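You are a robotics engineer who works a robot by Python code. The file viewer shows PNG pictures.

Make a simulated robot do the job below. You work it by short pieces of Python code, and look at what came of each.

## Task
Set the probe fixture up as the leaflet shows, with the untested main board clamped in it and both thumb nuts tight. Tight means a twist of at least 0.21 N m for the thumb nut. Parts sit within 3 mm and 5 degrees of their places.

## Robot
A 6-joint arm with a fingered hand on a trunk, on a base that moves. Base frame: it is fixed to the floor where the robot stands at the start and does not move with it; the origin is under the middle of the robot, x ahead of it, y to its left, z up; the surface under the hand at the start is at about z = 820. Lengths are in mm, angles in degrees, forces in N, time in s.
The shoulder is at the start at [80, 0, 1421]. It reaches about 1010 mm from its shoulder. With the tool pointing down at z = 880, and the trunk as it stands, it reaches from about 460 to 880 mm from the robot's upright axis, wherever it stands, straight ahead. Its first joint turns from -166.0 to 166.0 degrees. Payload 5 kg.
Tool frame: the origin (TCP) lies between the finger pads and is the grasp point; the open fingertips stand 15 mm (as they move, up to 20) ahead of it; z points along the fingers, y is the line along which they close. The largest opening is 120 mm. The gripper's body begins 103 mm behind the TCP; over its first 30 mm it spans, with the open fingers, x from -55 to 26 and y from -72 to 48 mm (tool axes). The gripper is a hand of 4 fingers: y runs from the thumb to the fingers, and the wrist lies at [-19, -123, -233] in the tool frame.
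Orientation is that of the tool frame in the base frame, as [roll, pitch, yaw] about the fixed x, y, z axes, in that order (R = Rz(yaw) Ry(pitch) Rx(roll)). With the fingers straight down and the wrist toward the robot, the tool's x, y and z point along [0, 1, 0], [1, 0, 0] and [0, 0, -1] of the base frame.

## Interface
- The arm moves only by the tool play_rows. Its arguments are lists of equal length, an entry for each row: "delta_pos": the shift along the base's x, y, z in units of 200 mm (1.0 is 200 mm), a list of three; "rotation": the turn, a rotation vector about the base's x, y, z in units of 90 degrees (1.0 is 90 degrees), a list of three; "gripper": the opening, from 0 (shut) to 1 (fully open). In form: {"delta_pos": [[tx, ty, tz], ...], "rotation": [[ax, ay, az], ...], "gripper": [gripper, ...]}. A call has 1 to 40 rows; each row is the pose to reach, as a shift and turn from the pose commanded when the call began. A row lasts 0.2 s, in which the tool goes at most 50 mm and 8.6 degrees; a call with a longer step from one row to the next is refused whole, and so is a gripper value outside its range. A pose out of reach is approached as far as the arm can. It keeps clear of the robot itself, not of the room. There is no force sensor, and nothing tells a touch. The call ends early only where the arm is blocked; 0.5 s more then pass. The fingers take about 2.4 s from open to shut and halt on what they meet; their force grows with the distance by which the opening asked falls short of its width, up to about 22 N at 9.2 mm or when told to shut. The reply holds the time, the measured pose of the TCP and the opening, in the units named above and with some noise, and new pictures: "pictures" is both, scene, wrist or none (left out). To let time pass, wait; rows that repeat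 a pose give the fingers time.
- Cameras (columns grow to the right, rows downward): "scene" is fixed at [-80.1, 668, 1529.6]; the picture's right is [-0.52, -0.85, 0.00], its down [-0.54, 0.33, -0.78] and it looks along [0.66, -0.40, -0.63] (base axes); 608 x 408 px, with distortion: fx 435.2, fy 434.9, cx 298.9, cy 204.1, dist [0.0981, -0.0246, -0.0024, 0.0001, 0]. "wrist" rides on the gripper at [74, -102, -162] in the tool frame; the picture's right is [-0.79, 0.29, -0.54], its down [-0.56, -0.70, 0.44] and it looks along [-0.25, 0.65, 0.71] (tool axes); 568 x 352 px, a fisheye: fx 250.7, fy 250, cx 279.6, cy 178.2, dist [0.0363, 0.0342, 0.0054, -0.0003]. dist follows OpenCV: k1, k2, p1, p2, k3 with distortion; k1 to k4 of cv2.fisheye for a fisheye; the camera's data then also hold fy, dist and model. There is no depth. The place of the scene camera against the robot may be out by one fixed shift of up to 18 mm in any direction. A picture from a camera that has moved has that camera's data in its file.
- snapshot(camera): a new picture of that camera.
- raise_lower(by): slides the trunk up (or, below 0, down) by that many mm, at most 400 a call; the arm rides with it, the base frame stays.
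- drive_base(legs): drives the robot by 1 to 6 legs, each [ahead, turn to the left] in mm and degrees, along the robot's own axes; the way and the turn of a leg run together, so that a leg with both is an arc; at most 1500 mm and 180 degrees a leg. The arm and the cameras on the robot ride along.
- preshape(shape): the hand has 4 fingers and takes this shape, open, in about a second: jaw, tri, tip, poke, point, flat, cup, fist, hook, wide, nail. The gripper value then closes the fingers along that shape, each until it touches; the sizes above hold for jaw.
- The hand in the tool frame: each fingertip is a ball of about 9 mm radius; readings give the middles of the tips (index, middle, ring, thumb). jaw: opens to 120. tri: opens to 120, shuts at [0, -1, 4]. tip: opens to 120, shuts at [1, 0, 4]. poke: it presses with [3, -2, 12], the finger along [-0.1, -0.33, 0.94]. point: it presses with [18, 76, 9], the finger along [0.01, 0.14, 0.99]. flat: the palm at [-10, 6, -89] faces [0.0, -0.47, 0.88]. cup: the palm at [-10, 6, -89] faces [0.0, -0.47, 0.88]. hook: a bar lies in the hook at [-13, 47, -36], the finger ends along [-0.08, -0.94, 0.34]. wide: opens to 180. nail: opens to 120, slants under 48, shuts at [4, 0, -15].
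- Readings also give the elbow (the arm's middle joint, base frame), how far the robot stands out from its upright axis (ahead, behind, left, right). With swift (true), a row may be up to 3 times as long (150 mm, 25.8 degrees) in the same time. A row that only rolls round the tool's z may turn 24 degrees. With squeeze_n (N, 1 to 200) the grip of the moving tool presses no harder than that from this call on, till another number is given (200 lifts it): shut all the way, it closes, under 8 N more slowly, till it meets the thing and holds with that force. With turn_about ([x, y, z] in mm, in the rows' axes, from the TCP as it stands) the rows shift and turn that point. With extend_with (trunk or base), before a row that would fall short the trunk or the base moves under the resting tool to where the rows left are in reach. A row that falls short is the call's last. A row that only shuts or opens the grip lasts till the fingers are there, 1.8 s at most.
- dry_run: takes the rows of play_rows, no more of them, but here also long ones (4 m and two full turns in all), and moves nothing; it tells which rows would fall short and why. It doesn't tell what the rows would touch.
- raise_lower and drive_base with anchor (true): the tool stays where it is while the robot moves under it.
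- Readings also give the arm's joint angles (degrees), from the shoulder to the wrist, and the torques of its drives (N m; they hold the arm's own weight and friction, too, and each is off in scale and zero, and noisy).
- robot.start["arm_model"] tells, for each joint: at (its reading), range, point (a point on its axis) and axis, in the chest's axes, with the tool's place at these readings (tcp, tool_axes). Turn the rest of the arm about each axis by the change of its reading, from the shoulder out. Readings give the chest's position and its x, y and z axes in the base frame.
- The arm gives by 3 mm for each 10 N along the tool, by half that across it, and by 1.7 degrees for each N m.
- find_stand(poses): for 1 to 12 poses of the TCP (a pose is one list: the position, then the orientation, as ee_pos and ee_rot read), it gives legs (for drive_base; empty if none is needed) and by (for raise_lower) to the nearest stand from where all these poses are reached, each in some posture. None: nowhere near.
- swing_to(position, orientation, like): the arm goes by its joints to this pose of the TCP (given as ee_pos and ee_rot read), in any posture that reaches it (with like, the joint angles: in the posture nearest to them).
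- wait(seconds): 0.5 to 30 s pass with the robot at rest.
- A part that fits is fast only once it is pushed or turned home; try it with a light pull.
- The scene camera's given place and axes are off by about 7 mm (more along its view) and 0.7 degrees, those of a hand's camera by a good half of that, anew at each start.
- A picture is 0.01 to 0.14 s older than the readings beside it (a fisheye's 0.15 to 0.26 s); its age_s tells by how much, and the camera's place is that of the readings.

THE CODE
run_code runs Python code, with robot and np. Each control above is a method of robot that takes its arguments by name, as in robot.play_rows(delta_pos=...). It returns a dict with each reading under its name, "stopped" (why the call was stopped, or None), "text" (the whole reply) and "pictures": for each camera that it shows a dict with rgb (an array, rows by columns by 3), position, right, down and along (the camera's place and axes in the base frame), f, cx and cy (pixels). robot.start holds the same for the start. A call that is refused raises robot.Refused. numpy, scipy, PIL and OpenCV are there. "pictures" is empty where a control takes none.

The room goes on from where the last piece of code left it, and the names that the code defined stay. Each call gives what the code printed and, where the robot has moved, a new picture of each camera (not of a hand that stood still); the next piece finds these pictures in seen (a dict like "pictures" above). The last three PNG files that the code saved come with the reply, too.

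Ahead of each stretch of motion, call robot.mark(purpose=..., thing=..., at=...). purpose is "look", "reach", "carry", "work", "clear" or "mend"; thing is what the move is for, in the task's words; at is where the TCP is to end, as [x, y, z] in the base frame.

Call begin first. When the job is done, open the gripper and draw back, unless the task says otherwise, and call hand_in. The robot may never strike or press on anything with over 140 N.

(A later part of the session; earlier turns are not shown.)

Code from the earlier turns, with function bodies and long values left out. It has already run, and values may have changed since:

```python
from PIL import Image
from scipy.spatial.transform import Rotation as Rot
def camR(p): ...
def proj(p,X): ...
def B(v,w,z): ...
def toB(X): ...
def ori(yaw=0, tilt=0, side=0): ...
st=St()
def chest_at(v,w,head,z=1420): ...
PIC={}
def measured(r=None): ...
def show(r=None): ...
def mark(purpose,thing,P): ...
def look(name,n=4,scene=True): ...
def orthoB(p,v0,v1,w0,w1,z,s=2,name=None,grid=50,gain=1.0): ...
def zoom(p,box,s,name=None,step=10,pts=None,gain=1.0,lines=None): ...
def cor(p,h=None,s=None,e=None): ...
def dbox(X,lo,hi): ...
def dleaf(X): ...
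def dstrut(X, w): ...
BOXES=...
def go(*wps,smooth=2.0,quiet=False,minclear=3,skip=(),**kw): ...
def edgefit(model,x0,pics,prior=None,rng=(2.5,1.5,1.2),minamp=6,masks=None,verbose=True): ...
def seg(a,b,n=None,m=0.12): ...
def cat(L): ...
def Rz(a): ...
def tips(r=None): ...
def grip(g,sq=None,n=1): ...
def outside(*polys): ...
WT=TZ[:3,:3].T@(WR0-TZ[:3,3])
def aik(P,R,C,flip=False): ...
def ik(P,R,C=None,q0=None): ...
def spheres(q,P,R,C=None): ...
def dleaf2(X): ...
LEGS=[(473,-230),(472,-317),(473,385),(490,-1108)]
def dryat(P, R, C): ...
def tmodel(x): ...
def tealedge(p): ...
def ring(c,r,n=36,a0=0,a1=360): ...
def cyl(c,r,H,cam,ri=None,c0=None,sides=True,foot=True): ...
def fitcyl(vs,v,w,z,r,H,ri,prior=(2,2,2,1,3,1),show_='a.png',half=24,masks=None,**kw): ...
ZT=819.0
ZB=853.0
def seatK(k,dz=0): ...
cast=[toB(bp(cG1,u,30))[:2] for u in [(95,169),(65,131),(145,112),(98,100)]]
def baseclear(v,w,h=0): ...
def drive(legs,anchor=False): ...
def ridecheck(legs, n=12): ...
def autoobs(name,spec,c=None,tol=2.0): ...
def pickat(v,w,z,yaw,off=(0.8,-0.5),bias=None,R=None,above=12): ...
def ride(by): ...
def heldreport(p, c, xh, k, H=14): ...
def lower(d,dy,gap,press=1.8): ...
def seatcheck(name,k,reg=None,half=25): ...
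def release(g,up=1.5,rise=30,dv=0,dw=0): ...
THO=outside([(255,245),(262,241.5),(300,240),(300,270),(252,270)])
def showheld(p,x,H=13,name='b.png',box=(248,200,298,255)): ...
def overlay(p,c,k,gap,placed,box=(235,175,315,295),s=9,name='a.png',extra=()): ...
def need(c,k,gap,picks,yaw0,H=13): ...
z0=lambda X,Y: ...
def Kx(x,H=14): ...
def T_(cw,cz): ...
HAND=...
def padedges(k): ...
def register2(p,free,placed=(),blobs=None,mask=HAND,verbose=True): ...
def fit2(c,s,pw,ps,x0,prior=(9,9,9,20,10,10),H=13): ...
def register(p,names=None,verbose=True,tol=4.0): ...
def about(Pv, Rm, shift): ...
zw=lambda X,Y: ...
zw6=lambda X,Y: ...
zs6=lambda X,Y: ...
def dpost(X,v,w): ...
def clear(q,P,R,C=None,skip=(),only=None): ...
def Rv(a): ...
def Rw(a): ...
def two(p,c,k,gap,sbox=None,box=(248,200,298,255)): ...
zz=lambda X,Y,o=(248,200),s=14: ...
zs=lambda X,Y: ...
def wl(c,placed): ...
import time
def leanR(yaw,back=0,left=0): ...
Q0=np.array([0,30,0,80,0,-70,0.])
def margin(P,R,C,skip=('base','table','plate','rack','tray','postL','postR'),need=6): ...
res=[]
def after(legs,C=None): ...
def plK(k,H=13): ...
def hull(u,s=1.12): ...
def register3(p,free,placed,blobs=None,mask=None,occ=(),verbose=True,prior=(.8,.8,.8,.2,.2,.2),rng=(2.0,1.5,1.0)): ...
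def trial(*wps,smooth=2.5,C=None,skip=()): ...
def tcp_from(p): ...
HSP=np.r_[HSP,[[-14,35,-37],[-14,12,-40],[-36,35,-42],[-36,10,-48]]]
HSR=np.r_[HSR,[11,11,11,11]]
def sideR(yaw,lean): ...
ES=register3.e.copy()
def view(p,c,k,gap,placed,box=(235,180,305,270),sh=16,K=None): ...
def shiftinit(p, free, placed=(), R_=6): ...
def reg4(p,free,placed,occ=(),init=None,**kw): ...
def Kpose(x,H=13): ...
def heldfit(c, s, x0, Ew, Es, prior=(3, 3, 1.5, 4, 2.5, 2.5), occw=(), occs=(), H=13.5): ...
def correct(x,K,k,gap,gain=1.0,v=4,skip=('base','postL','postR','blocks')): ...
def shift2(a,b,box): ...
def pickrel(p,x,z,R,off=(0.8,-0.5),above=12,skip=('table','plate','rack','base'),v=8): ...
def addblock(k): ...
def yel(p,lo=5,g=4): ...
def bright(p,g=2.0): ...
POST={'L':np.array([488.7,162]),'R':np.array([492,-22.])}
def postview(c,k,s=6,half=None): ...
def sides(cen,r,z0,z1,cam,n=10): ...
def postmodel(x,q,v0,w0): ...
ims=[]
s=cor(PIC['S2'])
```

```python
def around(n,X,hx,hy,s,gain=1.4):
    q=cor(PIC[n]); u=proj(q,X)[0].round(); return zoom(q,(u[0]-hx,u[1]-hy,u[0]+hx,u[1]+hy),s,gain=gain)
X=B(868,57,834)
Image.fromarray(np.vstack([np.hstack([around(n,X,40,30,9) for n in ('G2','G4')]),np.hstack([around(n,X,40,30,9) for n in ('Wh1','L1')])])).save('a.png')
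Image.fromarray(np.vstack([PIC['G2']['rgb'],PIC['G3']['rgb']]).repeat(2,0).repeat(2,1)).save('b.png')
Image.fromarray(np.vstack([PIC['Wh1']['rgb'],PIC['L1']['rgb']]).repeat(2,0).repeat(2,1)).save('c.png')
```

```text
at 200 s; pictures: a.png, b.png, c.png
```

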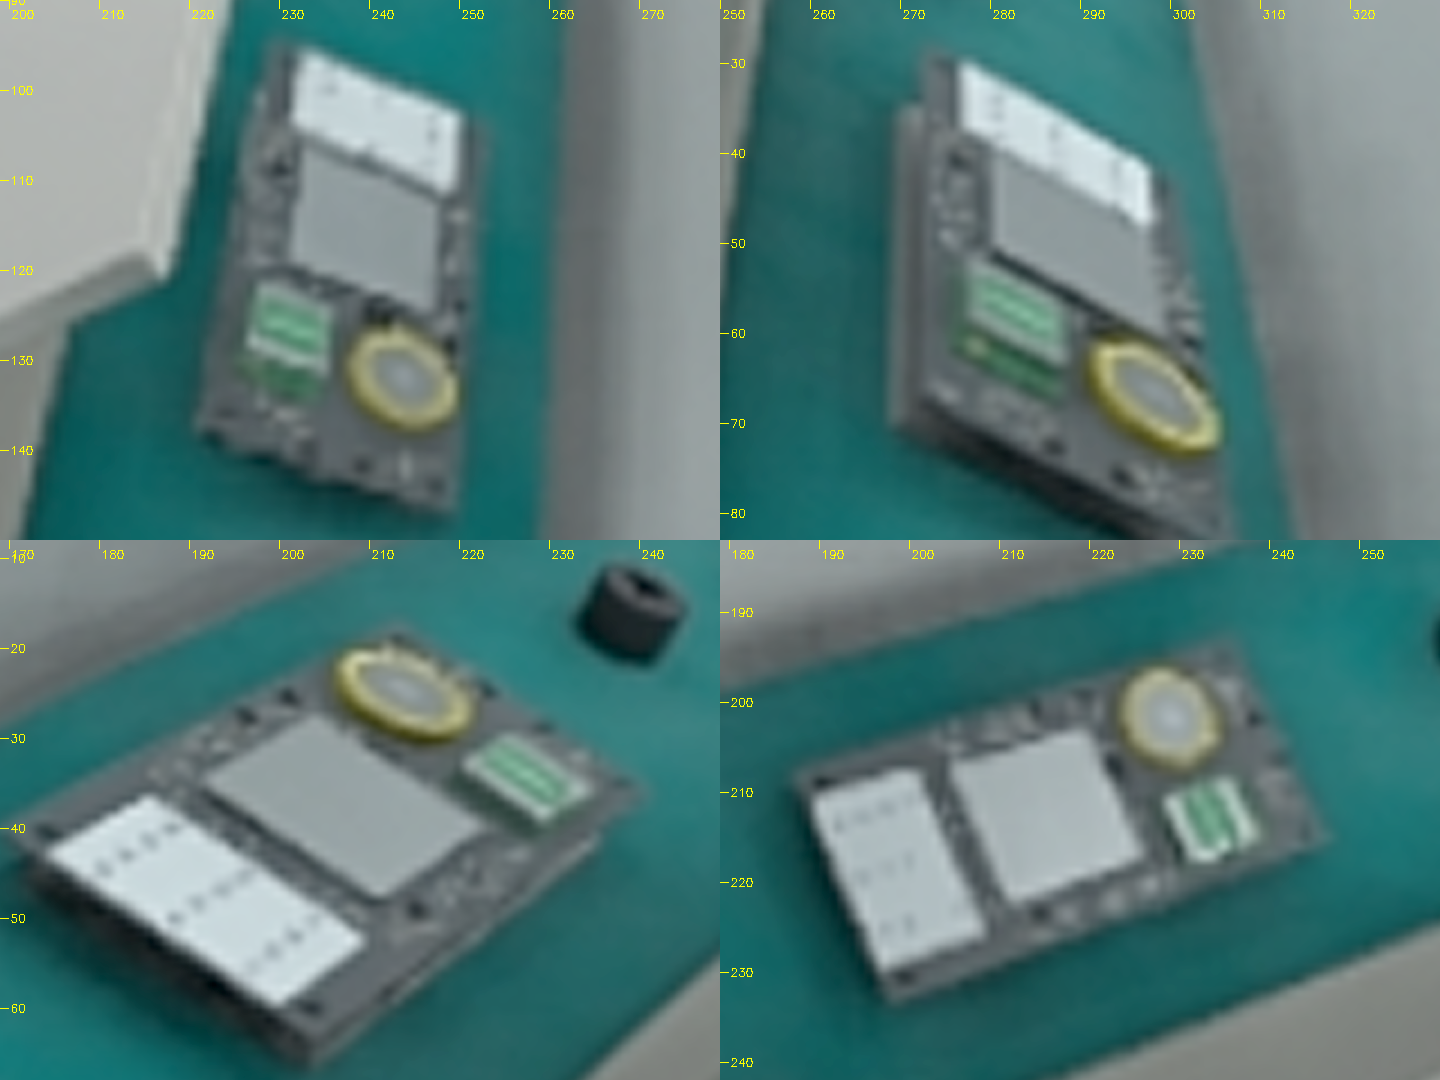

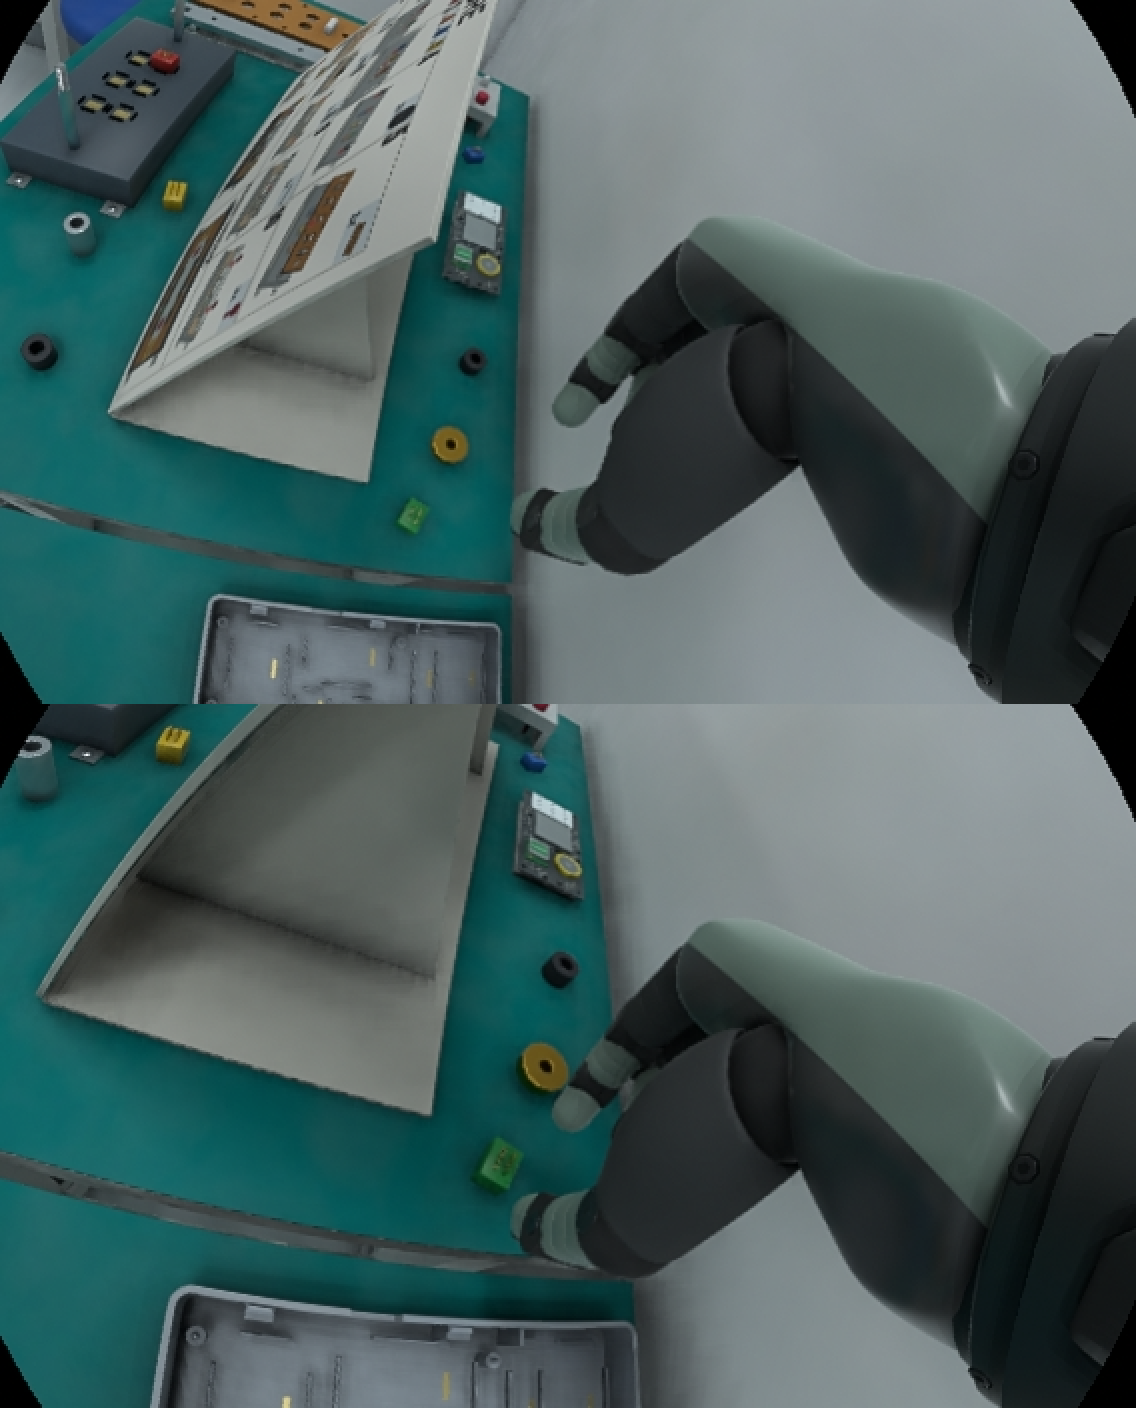

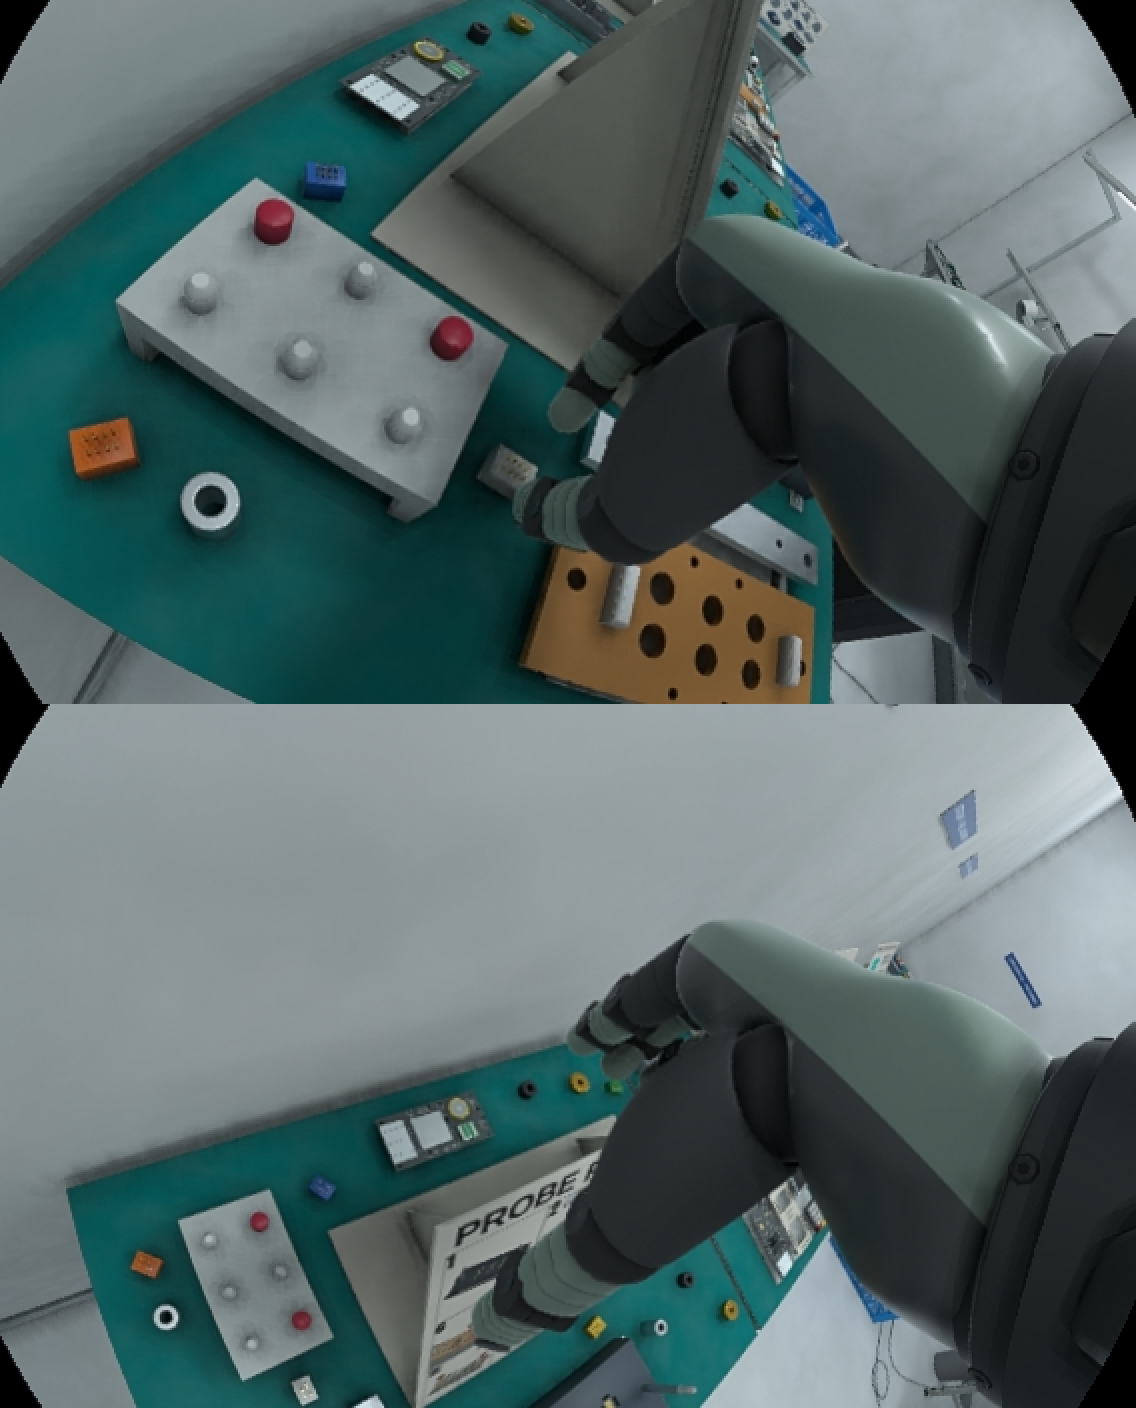

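```python
WALL=937
def clear(q,P,R,C=None,skip=(),only=None):
    X,r=spheres(q,P,R,C); D=dict(leaf=dleaf(X),sL=dstrut(X,122),sR=dstrut(X,-130),wall=WALL-0.02*X[:,1]-X[:,0],leaf2=dleaf2(X),postL=dpost(X,*POST['L']),postR=dpost(X,*POST['R']))
    for k,(lo,hi) in BOXES.items(): D[k]=dbox(X,lo,hi)
    D['table']=np.where(np.isin(np.arange(len(X)),[19,20]),999,X[:,2]-820)
    return {k:(round(float((d-r).min()),1),int((d-r).argmin())) for k,d in D.items() if k not in skip}
def handR(yaw,lean,tilt): return sideR(yaw,lean)@Rot.from_euler('x',tilt,degrees=True).as_matrix()
print(np.round(handR(0,0,10)-ori(0,10),2))
def far(X,r,extra=()):
    d=np.minimum.reduce([dleaf(X),dstrut(X,122),dstrut(X,-130),WALL-0.02*X[:,1]-X[:,0],dleaf2(X),dbox(X,*BOXES['tray'])]+[dbox(X,*b) for b in extra])-r
    return d
def handclear(P,R,extra=()):
    X=toB(np.r_[P+HSP@R.T,[P+R@WT]]); r=np.r_[HSR,46]; d=far(X,r,extra); t=X[2:,2]-820-r[2:]+6
    return min(d.min(),t.min())
NB=([850,-187,820],[883,-154,834])
for nm,P,ex in (('blkB',B(880,-86,837),[NB]),('nutB',B(866.5,-170.3,836),[])):
    print(nm)
    for tilt in (0,8):
      print(' tilt',tilt,'lean',list(range(-50,41,10)))
      for yaw in range(-30,131,10):
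        print('  ',yaw,[int(round(handclear(P,handR(yaw,l,tilt),ex))) for l in range(-50,41,10)])
```

```text
[[ 0.   0.  -0.3]
 [ 0.   0.  -0.1]
 [ 0.  -0.3  0. ]]
blkB
 tilt 0 lean [-50, -40, -30, -20, -10, 0, 10, 20, 30, 40]
   -30 [-26, -22, -37, -28, -37, -46, -29, -8, -11, -18]
   -20 [-38, -37, -33, -33, -38, -46, -40, -24, -6, -9]
   -10 [-6, -34, -46, -43, -42, -44, -46, -38, -25, -10]
   0 [1, -2, -32, -42, -46, -45, -46, -46, -42, -31]
   10 [-5, -4, -4, -26, -38, -46, -44, -42, -43, -46]
   20 [-18, -15, -13, -10, -25, -40, -46, -37, -33, -33]
   30 [-33, -28, -22, -17, -11, -30, -46, -37, -27, -22]
   40 [-46, -40, -33, -23, -15, -17, -39, -40, -26, -22]
   50 [-57, -50, -41, -30, -17, -17, -29, -46, -28, -22]
   60 [-87, -65, -47, -34, -20, -7, -22, -42, -35, -22]
   70 [-121, -97, -67, -36, -21, -4, -11, -29, -45, -35]
   80 [-151, -125, -94, -60, -22, -2, 2, -13, -39, -40]
   90 [-176, -150, -118, -83, -44, -4, 18, 5, -22, -42]
   100 [-195, -169, -138, -103, -65, -25, 15, 26, -1, -18]
   110 [-208, -183, -153, -120, -83, -45, -7, 26, 23, 11]
   120 [-214, -191, -163, -132, -99, -64, -28, 7, 25, 18]
   130 [-213, -193, -168, -141, -111, -80, -48, -17, 13, 17]
 tilt 8 lean [-50, -40, -30, -20, -10, 0, 10, 20, 30, 40]
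   -30 [-42, -37, -38, -44, -44, -24, -5, -14, -22, -30]
   -20 [-14, -41, -46, -46, -41, -28, -13, -11, -16, -22]
   -10 [-1, -10, -29, -34, -35, -28, -21, -13, -10, -12]
   0 [-4, -4, -8, -20, -26, -26, -26, -26, -19, -8]
   10 [-15, -14, -12, -11, -14, -22, -29, -36, -34, -29]
   20 [-31, -28, -24, -20, -15, -14, -29, -42, -46, -46]
   30 [-45, -40, -35, -28, -20, -14, -26, -45, -43, -38]
   40 [-56, -50, -43, -34, -24, -15, -21, -46, -37, -28]
   50 [-81, -60, -49, -38, -26, -13, -18, -43, -36, -22]
   60 [-114, -90, -62, -41, -27, -12, -17, -38, -37, -20]
   70 [-144, -118, -86, -51, -25, -9, -22, -30, -43, -23]
   80 [-169, -141, -108, -71, -31, -5, -3, -18, -46, -31]
   90 [-188, -160, -126, -89, -48, -5, 9, -5, -34, -42]
   100 [-201, -173, -140, -103, -63, -20, 22, 11, -20, -40]
   110 [-208, -181, -149, -114, -75, -35, 6, 22, -2, -22]
   120 [-208, -183, -154, -121, -85, -47, -9, 22, 18, 4]
   130 [-201, -179, -153, -124, -92, -58, -25, 8, 22, 15]
nutB
 tilt 0 lean [-50, -40, -30, -20, -10, 0, 10, 20, 30, 40]
   -30 [-22, -20, -16, -17, -26, -40, -40, -19, 4, -3]
   -20 [-22, -20, -13, -22, -27, -35, -46, -35, -17, 4]
   -10 [-5, -17, -15, -13, -30, -33, -39, -46, -36, -21]
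   0 [10, -10, -14, -14, -30, -34, -34, -38, -45, -43]
   10 [10, 10, -10, -15, -17, -39, -33, -30, -32, -37]
   20 [-3, 0, 0, -13, -20, -31, -34, -26, -24, -22]
   30 [-18, -13, -7, -8, -20, -22, -39, -26, -22, -40]
   40 [-31, -25, -17, -8, -16, -22, -29, -29, -15, -28]
   50 [-42, -35, -25, -14, -5, -22, -15, -32, -17, -23]
   60 [-72, -49, -31, -19, -4, -7, -20, -16, -21, -21]
   70 [-106, -81, -52, -21, -5, 12, 3, -5, -10, -16]
   80 [-136, -110, -79, -44, -7, 13, 26, 22, 12, -4]
   90 [-161, -134, -103, -68, -29, 11, 26, 25, 20, 5]
   100 [-180, -154, -123, -88, -50, -10, 26, 25, 23, 13]
   110 [-193, -168, -138, -105, -68, -30, 8, 25, 24, 20]
   120 [-199, -176, -148, -117, -84, -48, -13, 22, 24, 22]
   130 [-198, -177, -153, -126, -96, -64, -33, -1, 24, 22]
 tilt 8 lean [-50, -40, -30, -20, -10, 0, 10, 20, 30, 40]
   -30 [-18, -10, -9, -33, -43, -38, -16, 1, -7, -14]
   -20 [-6, -8, -1, -25, -46, -41, -26, -11, -1, -6]
   -10 [7, -2, -1, -6, -46, -41, -34, -26, -13, 3]
   0 [7, 9, 2, 1, -28, -40, -40, -38, -30, -19]
   10 [0, 1, 3, 1, -10, -35, -42, -46, -45, -40]
   20 [-16, -13, -9, -4, -6, -28, -42, -45, -41, -41]
   30 [-29, -25, -19, -13, -6, -16, -40, -42, -32, -27]
   40 [-41, -35, -28, -19, -9, -18, -34, -41, -26, -36]
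   50 [-66, -45, -34, -23, -11, -17, -25, -44, -24, -30]
   60 [-99, -75, -46, -25, -12, -13, -22, -46, -26, -19]
   70 [-129, -102, -71, -36, -10, -2, -22, -30, -31, -18]
   80 [-153, -126, -93, -56, -16, 10, 3, -12, -22, -14]
   90 [-173, -145, -111, -73, -33, 10, 22, 7, -2, -5]
   100 [-186, -158, -125, -88, -47, -5, 22, 21, 15, 1]
   110 [-193, -166, -134, -99, -60, -19, 22, 21, 17, 9]
   120 [-192, -168, -139, -105, -70, -32, 6, 21, 21, 15]
   130 [-186, -164, -138, -108, -77, -43, -10, 21, 21, 20]
at 200 s; pictures: none, as the robot has not moved
```

```python
def armclear(P,R,C):
    q,e=ik(P,R,C,Q0)
    if e>0: return -99,q
    X,r=spheres(q,P,R,C); d=far(X[:19],r[:19]).min(); d=min(d,(X[:19,2]-r[:19]-880).min())
    jm=min(q[1]+11,115-abs(q[5]),(q[3]-14),172-abs(q[6]),164-abs(q[4]),164-abs(q[0]))
    return (d if jm>3 else min(d,jm-3)),q
def searchstand(P,oris,stands,ex=()):
    out=[]
    hc={o:handclear(P,handR(*o),ex) for o in oris}; oris=[o for o in oris if hc[o]>8]; Rs={o:handR(*o) for o in oris}
    for sd in stands:
        C=chest_at(*sd); best=None
        for o in oris:
            m=min(armclear(P,Rs[o],C)[0],hc[o])
            if best is None or m>best[0]: best=(round(float(m),1),sd,o)
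        out.append(best)
    return sorted(out,reverse=True)
t0=time.time()
places=[(v,w) for w in (150,70,0,-60,-130,-200,-270,-350,-420,-500,-560,-620,-680,-750) for v in [max(vv for vv in range(0,300,10) if baseclear(vv,w).min()>=15)]]
print(places)
stands=[(v,w,h,z) for v,w in places for h in (-15,15,40) for z in (1100,1200,1300,1400,1480,1555)]
oris=[(y,l,t) for y in (85,95,105,115,125) for l in (8,15,22) for t in (0,8)]
res=searchstand(B(880,-86,837),oris,stands,[NB]); print(time.time()-t0)
seen_=set()
for r in res:
    if r[1][:2] not in seen_: seen_.add(r[1][:2]); print(r)
```

```text
Traceback (most recent call last):
  File "code144", line 18, in <module>
    places=[(v,w) for w in (150,70,0,-60,-130,-200,-270,-350,-420,-500,-560,-620,-680,-750) for v in [max(vv for vv in range(0,300,10) if baseclear(vv,w).min()>=15)]]
                                                                                                      ~~~^^^^^^^^^^^^^^^^^^^^^^^^^^^^^^^^^^^^^^^^^^^^^^^^^^^^^^^^^^^
ValueError: max() iterable argument is empty
at 200 s; pictures: none, as the robot has not moved
```

```python
t0=time.time()
places=[]
for w in (110,70,0,-60,-130,-200,-270,-350,-420,-500,-560,-620,-680,-750):
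    vs_=[vv for vv in range(0,300,10) if baseclear(vv,w).min()>=15]
    if vs_: places.append((max(vs_),w))
print(places)
stands=[(v,w,h,z) for v,w in places for h in (-15,15,40) for z in (1100,1200,1300,1400,1480,1555)]
oris=[(y,l,t) for y in (85,95,105,115,125) for l in (8,15,22) for t in (0,8)]
res=searchstand(B(880,-86,837),oris,stands,[NB]); print(time.time()-t0)
seen_=set()
for r in res:
    if r[1][:2] not in seen_: seen_.add(r[1][:2]); print(r)
```

```text
[(260, 110), (290, 70), (210, 0), (170, -60), (140, -130), (130, -200), (130, -270), (130, -350), (140, -420), (170, -500), (220, -560), (290, -620), (290, -680), (290, -750)]
1.3994529247283936
(25.9, (290, -620, 15, 1300), (115, 22, 0))
(25.9, (290, -680, 40, 1300), (115, 22, 0))
(25.9, (290, -750, 40, 1300), (115, 22, 0))
(23.2, (220, -560, -15, 1200), (115, 22, 0))
(14.4, (170, -500, -15, 1200), (115, 22, 0))
(5.7, (290, 70, 15, 1555), (115, 15, 8))
(1.5, (140, -420, -15, 1200), (115, 22, 0))
(-10.2, (130, -350, -15, 1200), (115, 22, 0))
(-13.9, (170, -60, -15, 1480), (95, 8, 8))
(-15.3, (210, 0, -15, 1555), (95, 15, 8))
(-16.3, (260, 110, 15, 1480), (115, 15, 8))
(-20.8, (130, -200, 15, 1480), (95, 15, 8))
(-22.7, (140, -130, 40, 1400), (95, 8, 8))
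(-24.2, (130, -270, -15, 1400), (115, 15, 8))
at 200 s; pictures: none, as the robot has not moved
```

```python
del BOXES['blkA']
def fmt(q,P,R,C=None,lim=20,skip=()): return {k:v for k,v in clear(q,P,R,C,skip).items() if v[0]<lim}
for yaw in (-90,-75,-60,-45,-30,45,60,75):
    R=sideR(yaw,-8); out=[]
    for z in (955,872):
        P=B(*POST['L'],z); q,e=ik(P,R,None,Q0); out.append((round(e),int(q[1]),int(q[5])))
    print(yaw,out,fmt(q,P,R))
for yaw in (-60,-30,0,30):
    R=sideR(yaw,-8); P=B(553,-186.5,837); q,e=ik(P,R,None,Q0); print('pick',yaw,round(e),q,fmt(q,P,R))
```

```text
-90 [(0, -1, -114), (0, -2, -103)] {'postL': (0.5, 20), 'base': (3.5, 19), 'BL': (15.8, 22), 'BLp': (16.9, 22), 'FL': (15.4, 22), 'FLp': (15.4, 22)}
-75 [(0, -6, -105), (0, -7, -94)] {'postL': (0.5, 20), 'base': (3.5, 19), 'BL': (15.2, 22), 'BLp': (15.1, 22), 'FL': (16.6, 22), 'FLp': (17.9, 22)}
-60 [(0, -11, -95), (0, -12, -83)] {'postL': (0.5, 20), 'base': (3.5, 19), 'BL': (16.7, 22), 'BLp': (16.6, 22)}
-45 [(0, -15, -84), (0, -16, -72)] {'postL': (0.5, 20), 'base': (3.5, 19), 'BL': (19.5, 22)}
-30 [(0, -18, -74), (0, -18, -61)] {'postL': (0.5, 20), 'base': (3.5, 19)}
45 [(0, -7, -90), (0, -7, -79)] {'postL': (0.5, 20), 'base': (3.5, 19)}
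60 [(0, -2, -99), (0, -2, -88)] {'postL': (0.5, 20), 'base': (3.5, 19), 'FL': (17.5, 21), 'FLp': (17.1, 21)}
75 [(0, 2, -107), (0, 1, -96)] {'postL': (0.5, 20), 'base': (3.5, 19), 'BL': (17.2, 21), 'BLp': (18.2, 21), 'FL': (16.1, 21), 'FLp': (15.4, 21)}
pick -60 0 [ 63.1   2.    0.   84.4 -12.7 -50.5  34.1] {}
pick -30 0 [ 72.7   4.8   0.   81.1  18.  -52.  -17.1] {}
pick 0 0 [ 78.   13.3   0.   70.   35.  -66.  -55.3] {}
pick 30 0 [ 78.5  25.7   0.   51.2  38.5 -79.2 -84.5] {}
at 200 s; pictures: none, as the robot has not moved
```

```python
RK=sideR(-50,-8)
mark('reach','black spacer',B(553,-186.5,837))
W=[dict(P=B(500,80,925)),dict(P=B(560,20,935),R=sideR(-75,-8),g=0.3),dict(P=B(562,-130,915),R=RK),dict(P=B(553,-186.5,866),v=30)]
trial(*W); go(*W,smooth=2.5,quiet=True,minclear=8); show()
p=look('K1',10); c=cor(p)
x=fitcyl([bright(c,2.5)],553,-188,833,11,14,5.5,prior=(3,3,.01,.3,.01,.3),show_='b.png',masks=[THO]); print(toB(tcp_from(p)))
```

```text
rows 12 ik err 0 joint margin 7.9 max dq 13.9 q end [ 66.5   1.7   0.   89.8  -2.  -53.8  16.4] 
  near: {'postL': (23.5, 21, 0), 'postR': (29.6, 45, 3), 'BLp': (31.4, 19, 0), 'BMp': (33.1, 20, 0), 'FM': (33.3, 20, 0), 'FMp': (28.1, 20, 0), 'FL': (33.2, 19, 0), 'FLp': (27.2, 19, 0)}
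  q2 min -5.6 q6 min -107.1 q4 min 89.8
t 202.6 bench [ 553.1 -186.8  867. ] err [ 0.1 -0.3  1. ] [-0.  -0.3 -0.3] w 36.6 q [66.7, 1.7, 0.0, 90.0, -2.0, -54.0, 16.6] stopped None
fit [549.84, -187.54, 833.0, 11.06, 14.0, 5.48] n [45] mad px 0.14
[ 553.2 -190.7  867. ]
at 203 s; pictures: scene, wrist, b.png
```

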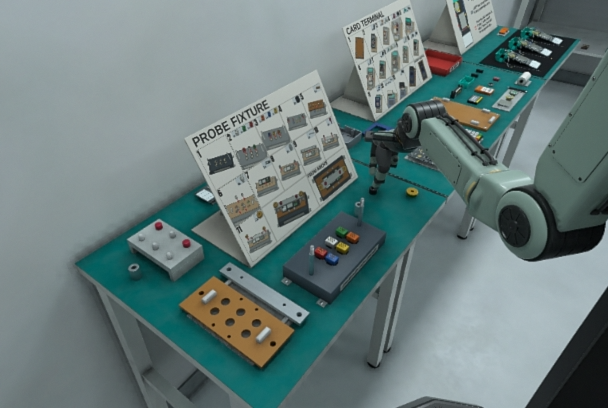

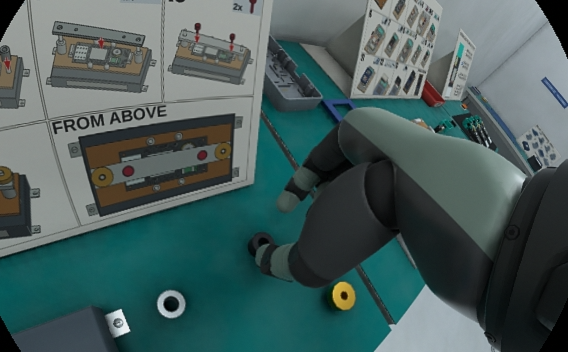

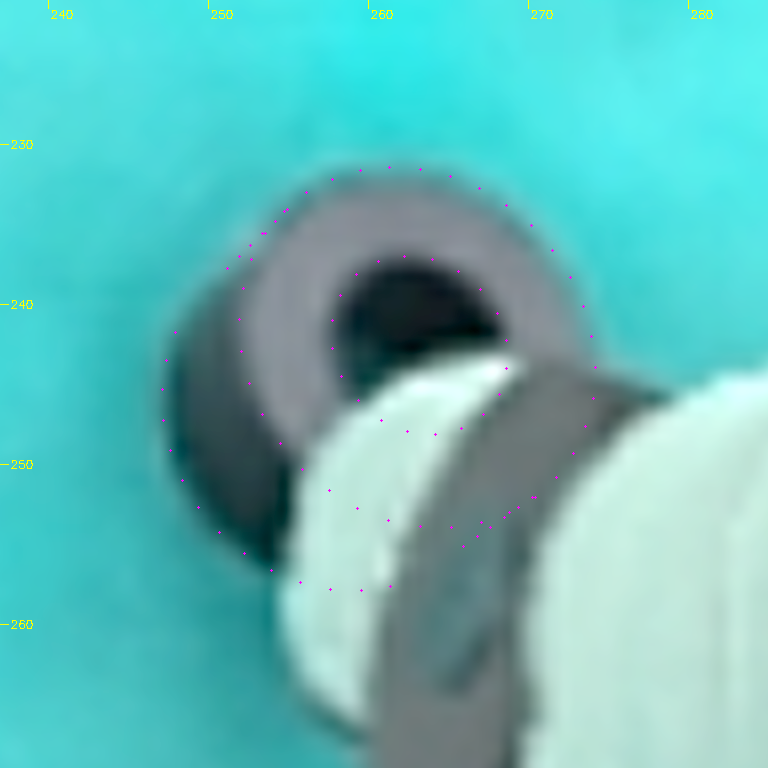

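```python
Ms=[];ts=[]
for n,q in PIC.items():
    if isinstance(q,dict) and q.get('model')=='fisheye' and 'r' in q:
        Rm=Rot.from_euler('xyz',q['r']['ee_rot'],degrees=True).as_matrix(); Ms.append(Rm.T@camR(q).T); ts.append(Rm.T@(q['position']-np.array(q['r']['ee_pos'])))
MC=Rot.from_matrix(np.array(Ms)).mean().as_matrix(); TC=np.median(ts,0); print(MC.T,TC,np.std(ts,0),len(ts))
def toolpose(p):
    R=camR(p).T@MC.T; return p['position']-R@np.array([74,-102,-162.]),R
def tcp_from(p): return toolpose(p)[0]
print(toB(tcp_from(p)),toB(measured()[0]),toB(st.P))
bias=pickrel(p,x,836.5,RK,off=(1.2,-1.2))
if abs(measured()[0][2]-st.P[2])<2.8:
    grip(0,8); tips()
    p=look('K2',8); c=cor(p)
    xk=fitcyl([bright(c,2.5)],x[0],x[1],833,11,14,5.5,prior=(3,3,.5,.01,.01,.01),show_='b.png',masks=[lambda u:(u[:,0]<268)]); print(toB(tcp_from(p)))
```

```text
[[-0.8  0.3 -0.5]
 [-0.6 -0.7  0.4]
 [-0.3  0.7  0.7]] [  73.4 -100.7 -161.9] [1.2 1.4 0.8] 69
[ 552.5 -190.3  866.6] [ 553.1 -186.8  867. ] [ 553.  -186.5  866. ]
t 203.8 bench [ 549.2 -188.9  836.4] err [-1.  -3.5  0.4] [-0.   0.   0.3] w 36.6 q [67.0, 2.0, 0.0, 84.6, -1.5, -48.8, 15.8] stopped None
[0.96, 13.3, 0.73, 9.53, -0.2, 1.55, -0.09]
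t 205.7 bench [ 549.1 -188.8  836.6] err [-1.  -3.4  0.6] [-0.1 -0.1  0.3] w 15.3 q [67.0, 2.0, 0.0, 84.7, -1.5, -48.8, 15.8] stopped None
tips [ 1.8 15.2  5.1] [ -0.6 -19.    3.4] mid [ 0.6 -1.9  4.2] gap 16.3 width 15.3
fit [552.16, -187.8, 833.13, 11.0, 14.0, 5.5] n [15] mad px 0.18
[ 551.6 -189.1  836.9]
at 206 s; pictures: scene, wrist, b.png
```

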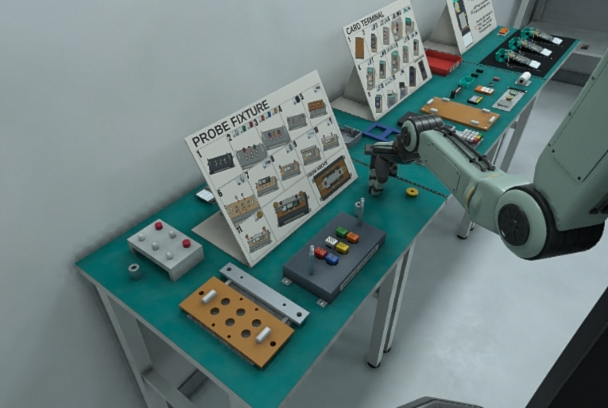

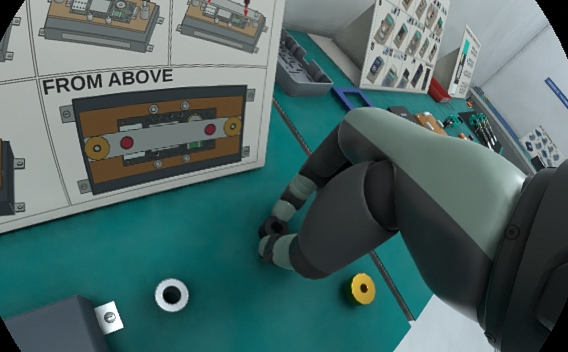

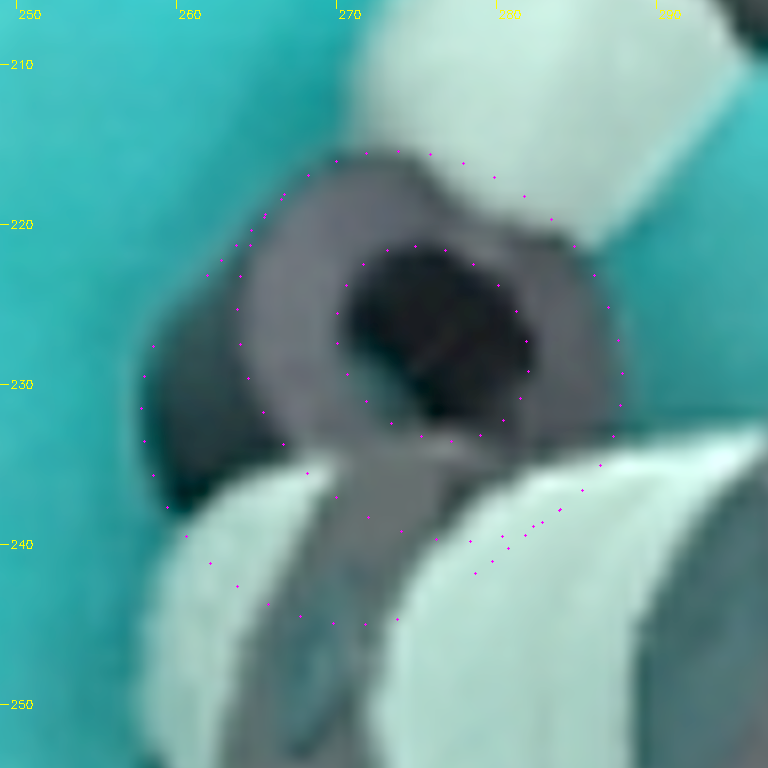

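```python
Pt,Rt=toolpose(p); off=Rt.T@(B(xk[0],xk[1],819.1)-Pt); print('bottom in tool',off)
RF=Rz(-25)@st.R; PF=B(*POST['L'],940)-RF@off+B(0.5,1.5,0); print(toB(PF))
mark('carry','black spacer',PF-[0,0,87])
W=[dict(P=st.P+[0,0,50],v=25),dict(P=B(560,-110,950)),dict(P=B(535,60,975),R=RF),dict(P=PF+[0,0,12]),dict(P=PF,v=10)]
trial(*W); go(*W,smooth=2.5,quiet=True,skip=('table',)); show(); tips()
ALL=['BL','BM','BR','FL','FM','FR']
def regB(p,placed=ALL,occ=(),**kw): return register3(p,[],placed,occ=occ,prior=(1.2,1.2,1.2,.25,.25,.25),rng=(3,2,1.5,1),**kw)
p=look('K3',10); c=regB(p); s=cor(p['scene'],e=ES)
def rings(c,cen,r,H,ri=None,col=(255,0,255)):
    L=[(proj(c,ring(cen,r,40,0,359.9)[0]),col),(proj(c,ring(cen-[0,0,H],r,40,0,359.9)[0]),col)]
    return L+([(proj(c,ring(cen,ri,30,0,359.9)[0]),col)] if ri else [])
def postlines(c,k): return rings(c,B(*POST[k],931),3.5,20,None,(255,255,0))+[(proj(c,ring(B(*POST[k],ZB),4.75,30,0,359.9)[0]),(255,255,0))]
def viewsp(p,c,k,zb,r=11,H=14,box=(225,200,300,270),ri=5.5,sh=22):
    s=cor(p['scene'],e=ES); cen=B(*POST[k],zb+H); u=proj(s,B(*POST[k],zb))[0].round(); sb=(u[0]-sh,u[1]-sh,u[0]+sh,u[1]+sh); z=700//(box[2]-box[0]); z2=700//(2*sh)
    Image.fromarray(np.hstack([zoom(p,box,z,gain=1.9),zoom(p,box,z,gain=1.9,lines=rings(c,cen,r,H,ri)+postlines(c,k))])).save('a.png')
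    Image.fromarray(np.hstack([zoom(s,sb,z2,gain=1.7),zoom(s,sb,z2,gain=1.7,lines=rings(s,cen,r,H,ri)+postlines(s,k))])).save('b.png')
viewsp(p,c,'L',940)
```

```text
bottom in tool [-1.3 -0.7 17.8]
[488.4 162.7 957.8]
rows 15 ik err 0 joint margin 8.8 max dq 12.9 q end [   0.6   -6.7    0.   114.1  -39.4 -105.9   95.1] 
  near: {'postL': (13.1, 20, 14), 'table': (25.1, 22, 0)}
  q2 min -6.7 q6 min -106.2 q4 min 85.6
t 209.2 bench [488.7 160.2 957.2] err [ 0.2 -2.5 -0.6] [ 0.3 -0.2  0.2] w 17.9 q [1.1, -7.1, 0.0, 114.8, -39.2, -105.4, 94.6] stopped None
tips [ 1.8 15.2  5.1] [ -0.6 -19.    3.4] mid [ 0.6 -1.9  4.2] gap 16.3 width 17.9
fit [-0.31, 0.06, -0.32, 0.07, 0.09, 0.22] n [40] mad px 0.05
at 209 s; pictures: scene, wrist, a.png, b.png
```

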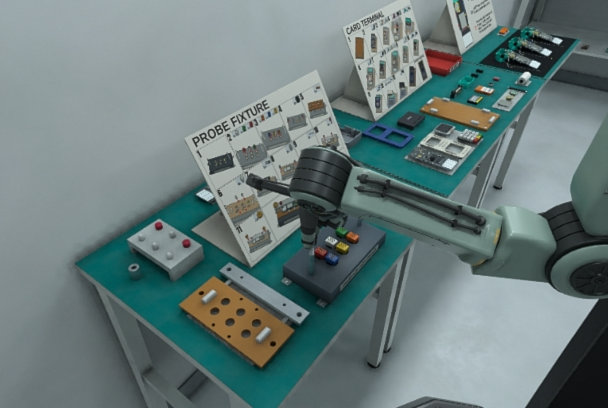

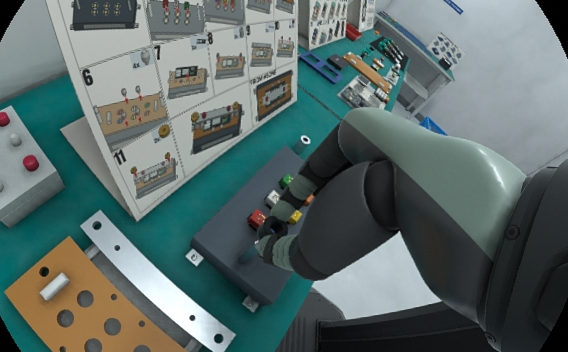

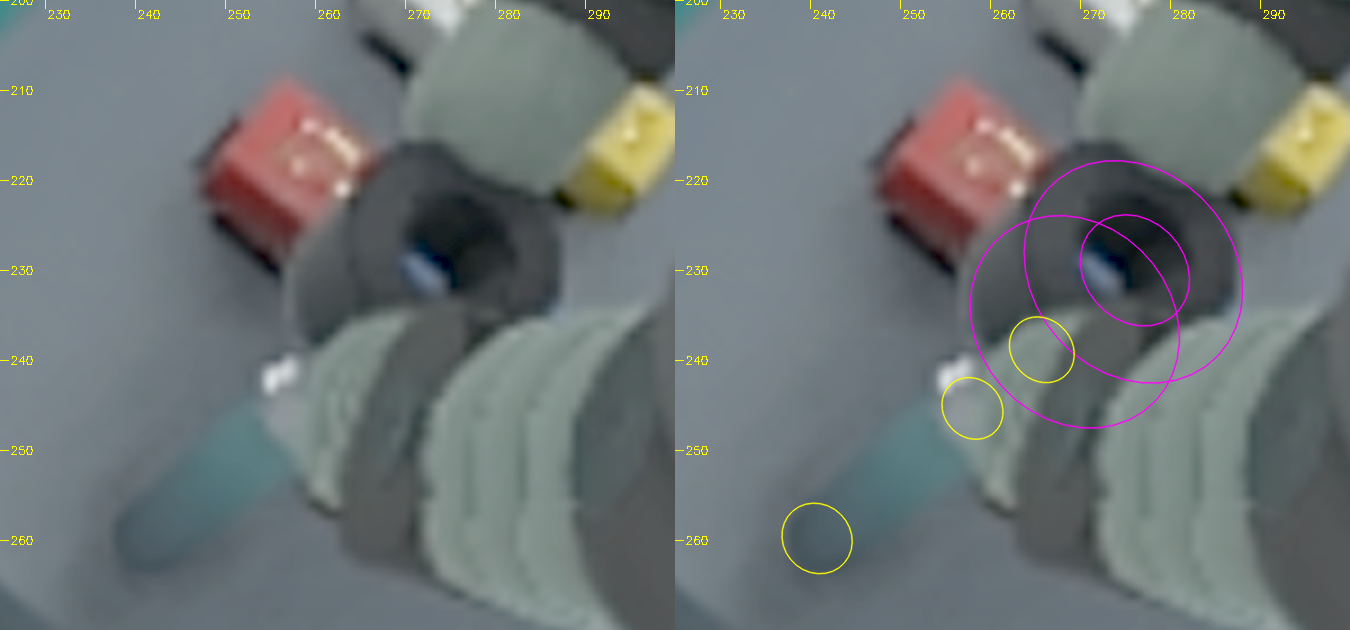

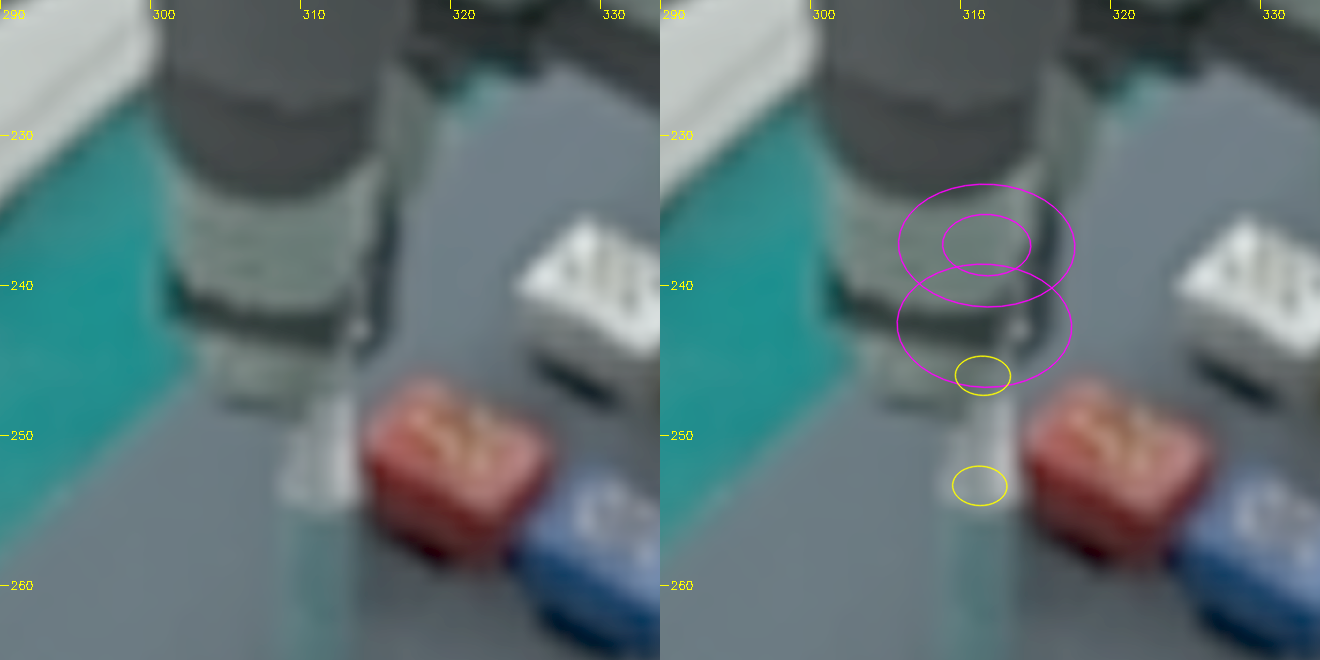

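```python
def regE(p,XT,mask=None,prior=(1.2,1.2,1.2,.25,.25,.25),rng=(2.5,1.5,1.0),c0=None,minamp=6):
    c0=cor(p) if c0 is None else c0; base=dict(c0); base['cor']=False; zero=np.zeros(6); X,T=XT
    def model(e):
        Rm=Rot.from_rotvec(np.radians(e[3:])).as_matrix(); return [((X-c0['position']-e[:3])@Rm+c0['position'],T@Rm)]
    e=edgefit(model,zero,[c0],prior,rng=rng,masks=[mask or HAND],minamp=minamp)
    return cor(base,h=zero,s=zero,e=e)
def blockedges(ks): return [seg(plK(k)[i],plK(k)[(i+1)%4],10) for k in ks for i in range(4)]
def postedges(k,cam,z0=ZB+2,z1=906,foot=True):
    cen=B(*POST[k],0); d=cam-cen; a=np.degrees(np.arctan2(d[1],d[0]))
    return sides(cen,4.72,z0,z1,cam,14)+([ring(B(*POST[k],ZB),4.72,8,a-60,a+60)] if foot else [])
FING2=np.array([[268,213],[277,200],[286,184],[300,168],[345,120],[400,200],[330,290],[262,264],[255,252],[255,232],[262,218]],np.float32)
NOF=outside(FING2)
c=regE(p,cat(blockedges(['BL','BM','BR','FM'])+postedges('L',c['position'])),mask=NOF,c0=c,prior=(1,1,1,.2,.2,.2))
def fitsp(c,v,w,ztop,r=11,H=14,ri=5.5,sz=.01,gain=2.5,mask=None):
    ok=outside(np.array([[275,190],[275,217],[279,221],[287,223],[300,210]],np.float32),np.array([[256,241],[262,235],[270,233],[282,234],[330,234],[330,290],[256,290]],np.float32))
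    return fitcyl([bright(c,gain)],v,w,ztop,r,H,ri,prior=(3,3,sz,.01,.01,.01),show_='c.png',masks=[mask or ok])
xs=fitsp(c,490.4,161,954)
viewsp(p,c,'L',940)
```

```text
fit [-0.27, 0.93, 0.55, -0.08, -0.06, -0.06] n [71] mad px 0.1
fit [490.62, 160.67, 954.0, 11.0, 14.0, 5.5] n [40] mad px 0.23
at 209 s; pictures: c.png, a.png, b.png
```

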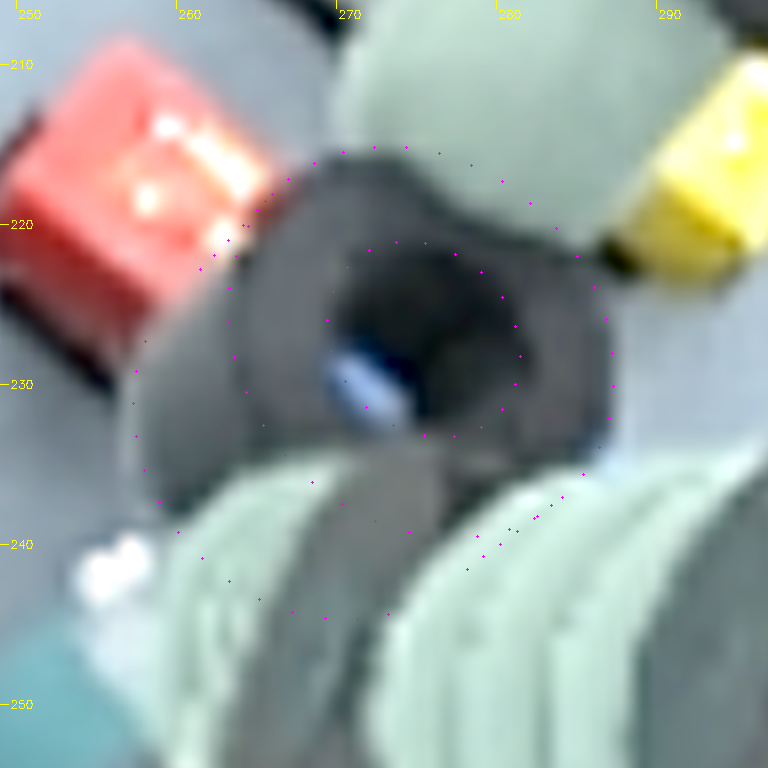

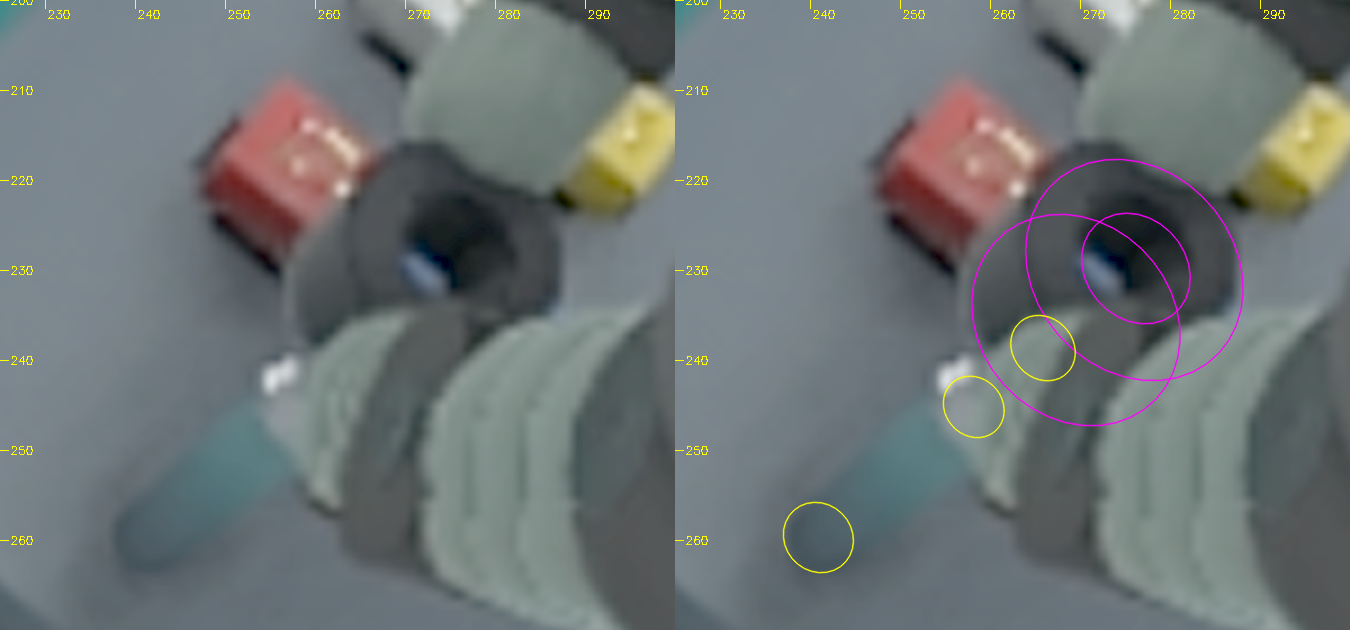

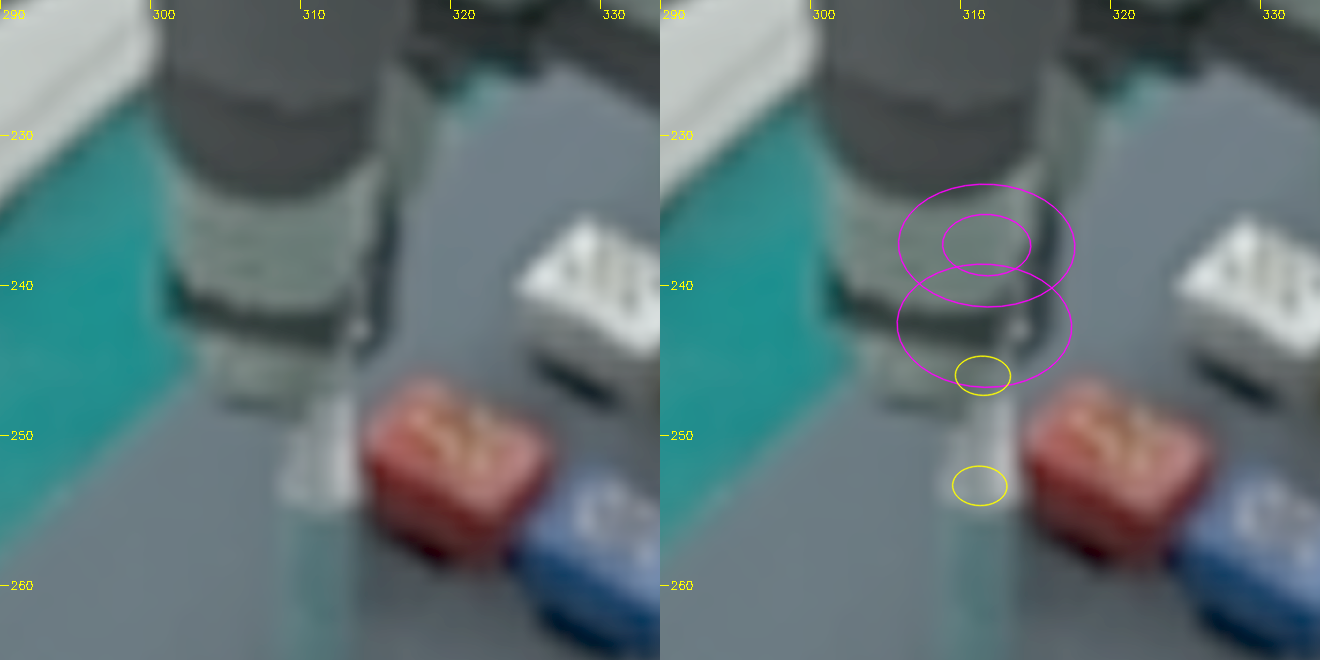

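```python
P0=st.P+B(-1.6,1.6,0)
go(dict(P=P0+[0,0,-4],v=4),dict(P=P0+[0,0,-24],v=6),smooth=1.3,skip=('postL',),quiet=True); show(); tips(); print(st.r['joint torques'])
p=look('K4',8); c=regB(p,['BL','BM','BR'],occ=[FING2])
viewsp(p,c,'L',916,box=(245,205,300,260))
```

```text
t 210.7 bench [486.9 162.5 934.5] err [ 0.1 -1.9  0.7] [ 0.3 -0.2  0.2] w 17.9 q [0.7, -7.7, 0.0, 111.4, -38.6, -102.6, 97.5] stopped None
tips [ 1.8 15.2  5.1] [ -0.6 -19.    3.4] mid [ 0.6 -1.9  4.2] gap 16.3 width 17.9
[1.16, 7.39, 0.59, 8.13, -1.53, 0.35, -0.1]
fit [-0.12, 1.03, -0.29, 0.18, 0.02, -0.04] n [39] mad px 0.08
at 211 s; pictures: scene, wrist, a.png, b.png
```

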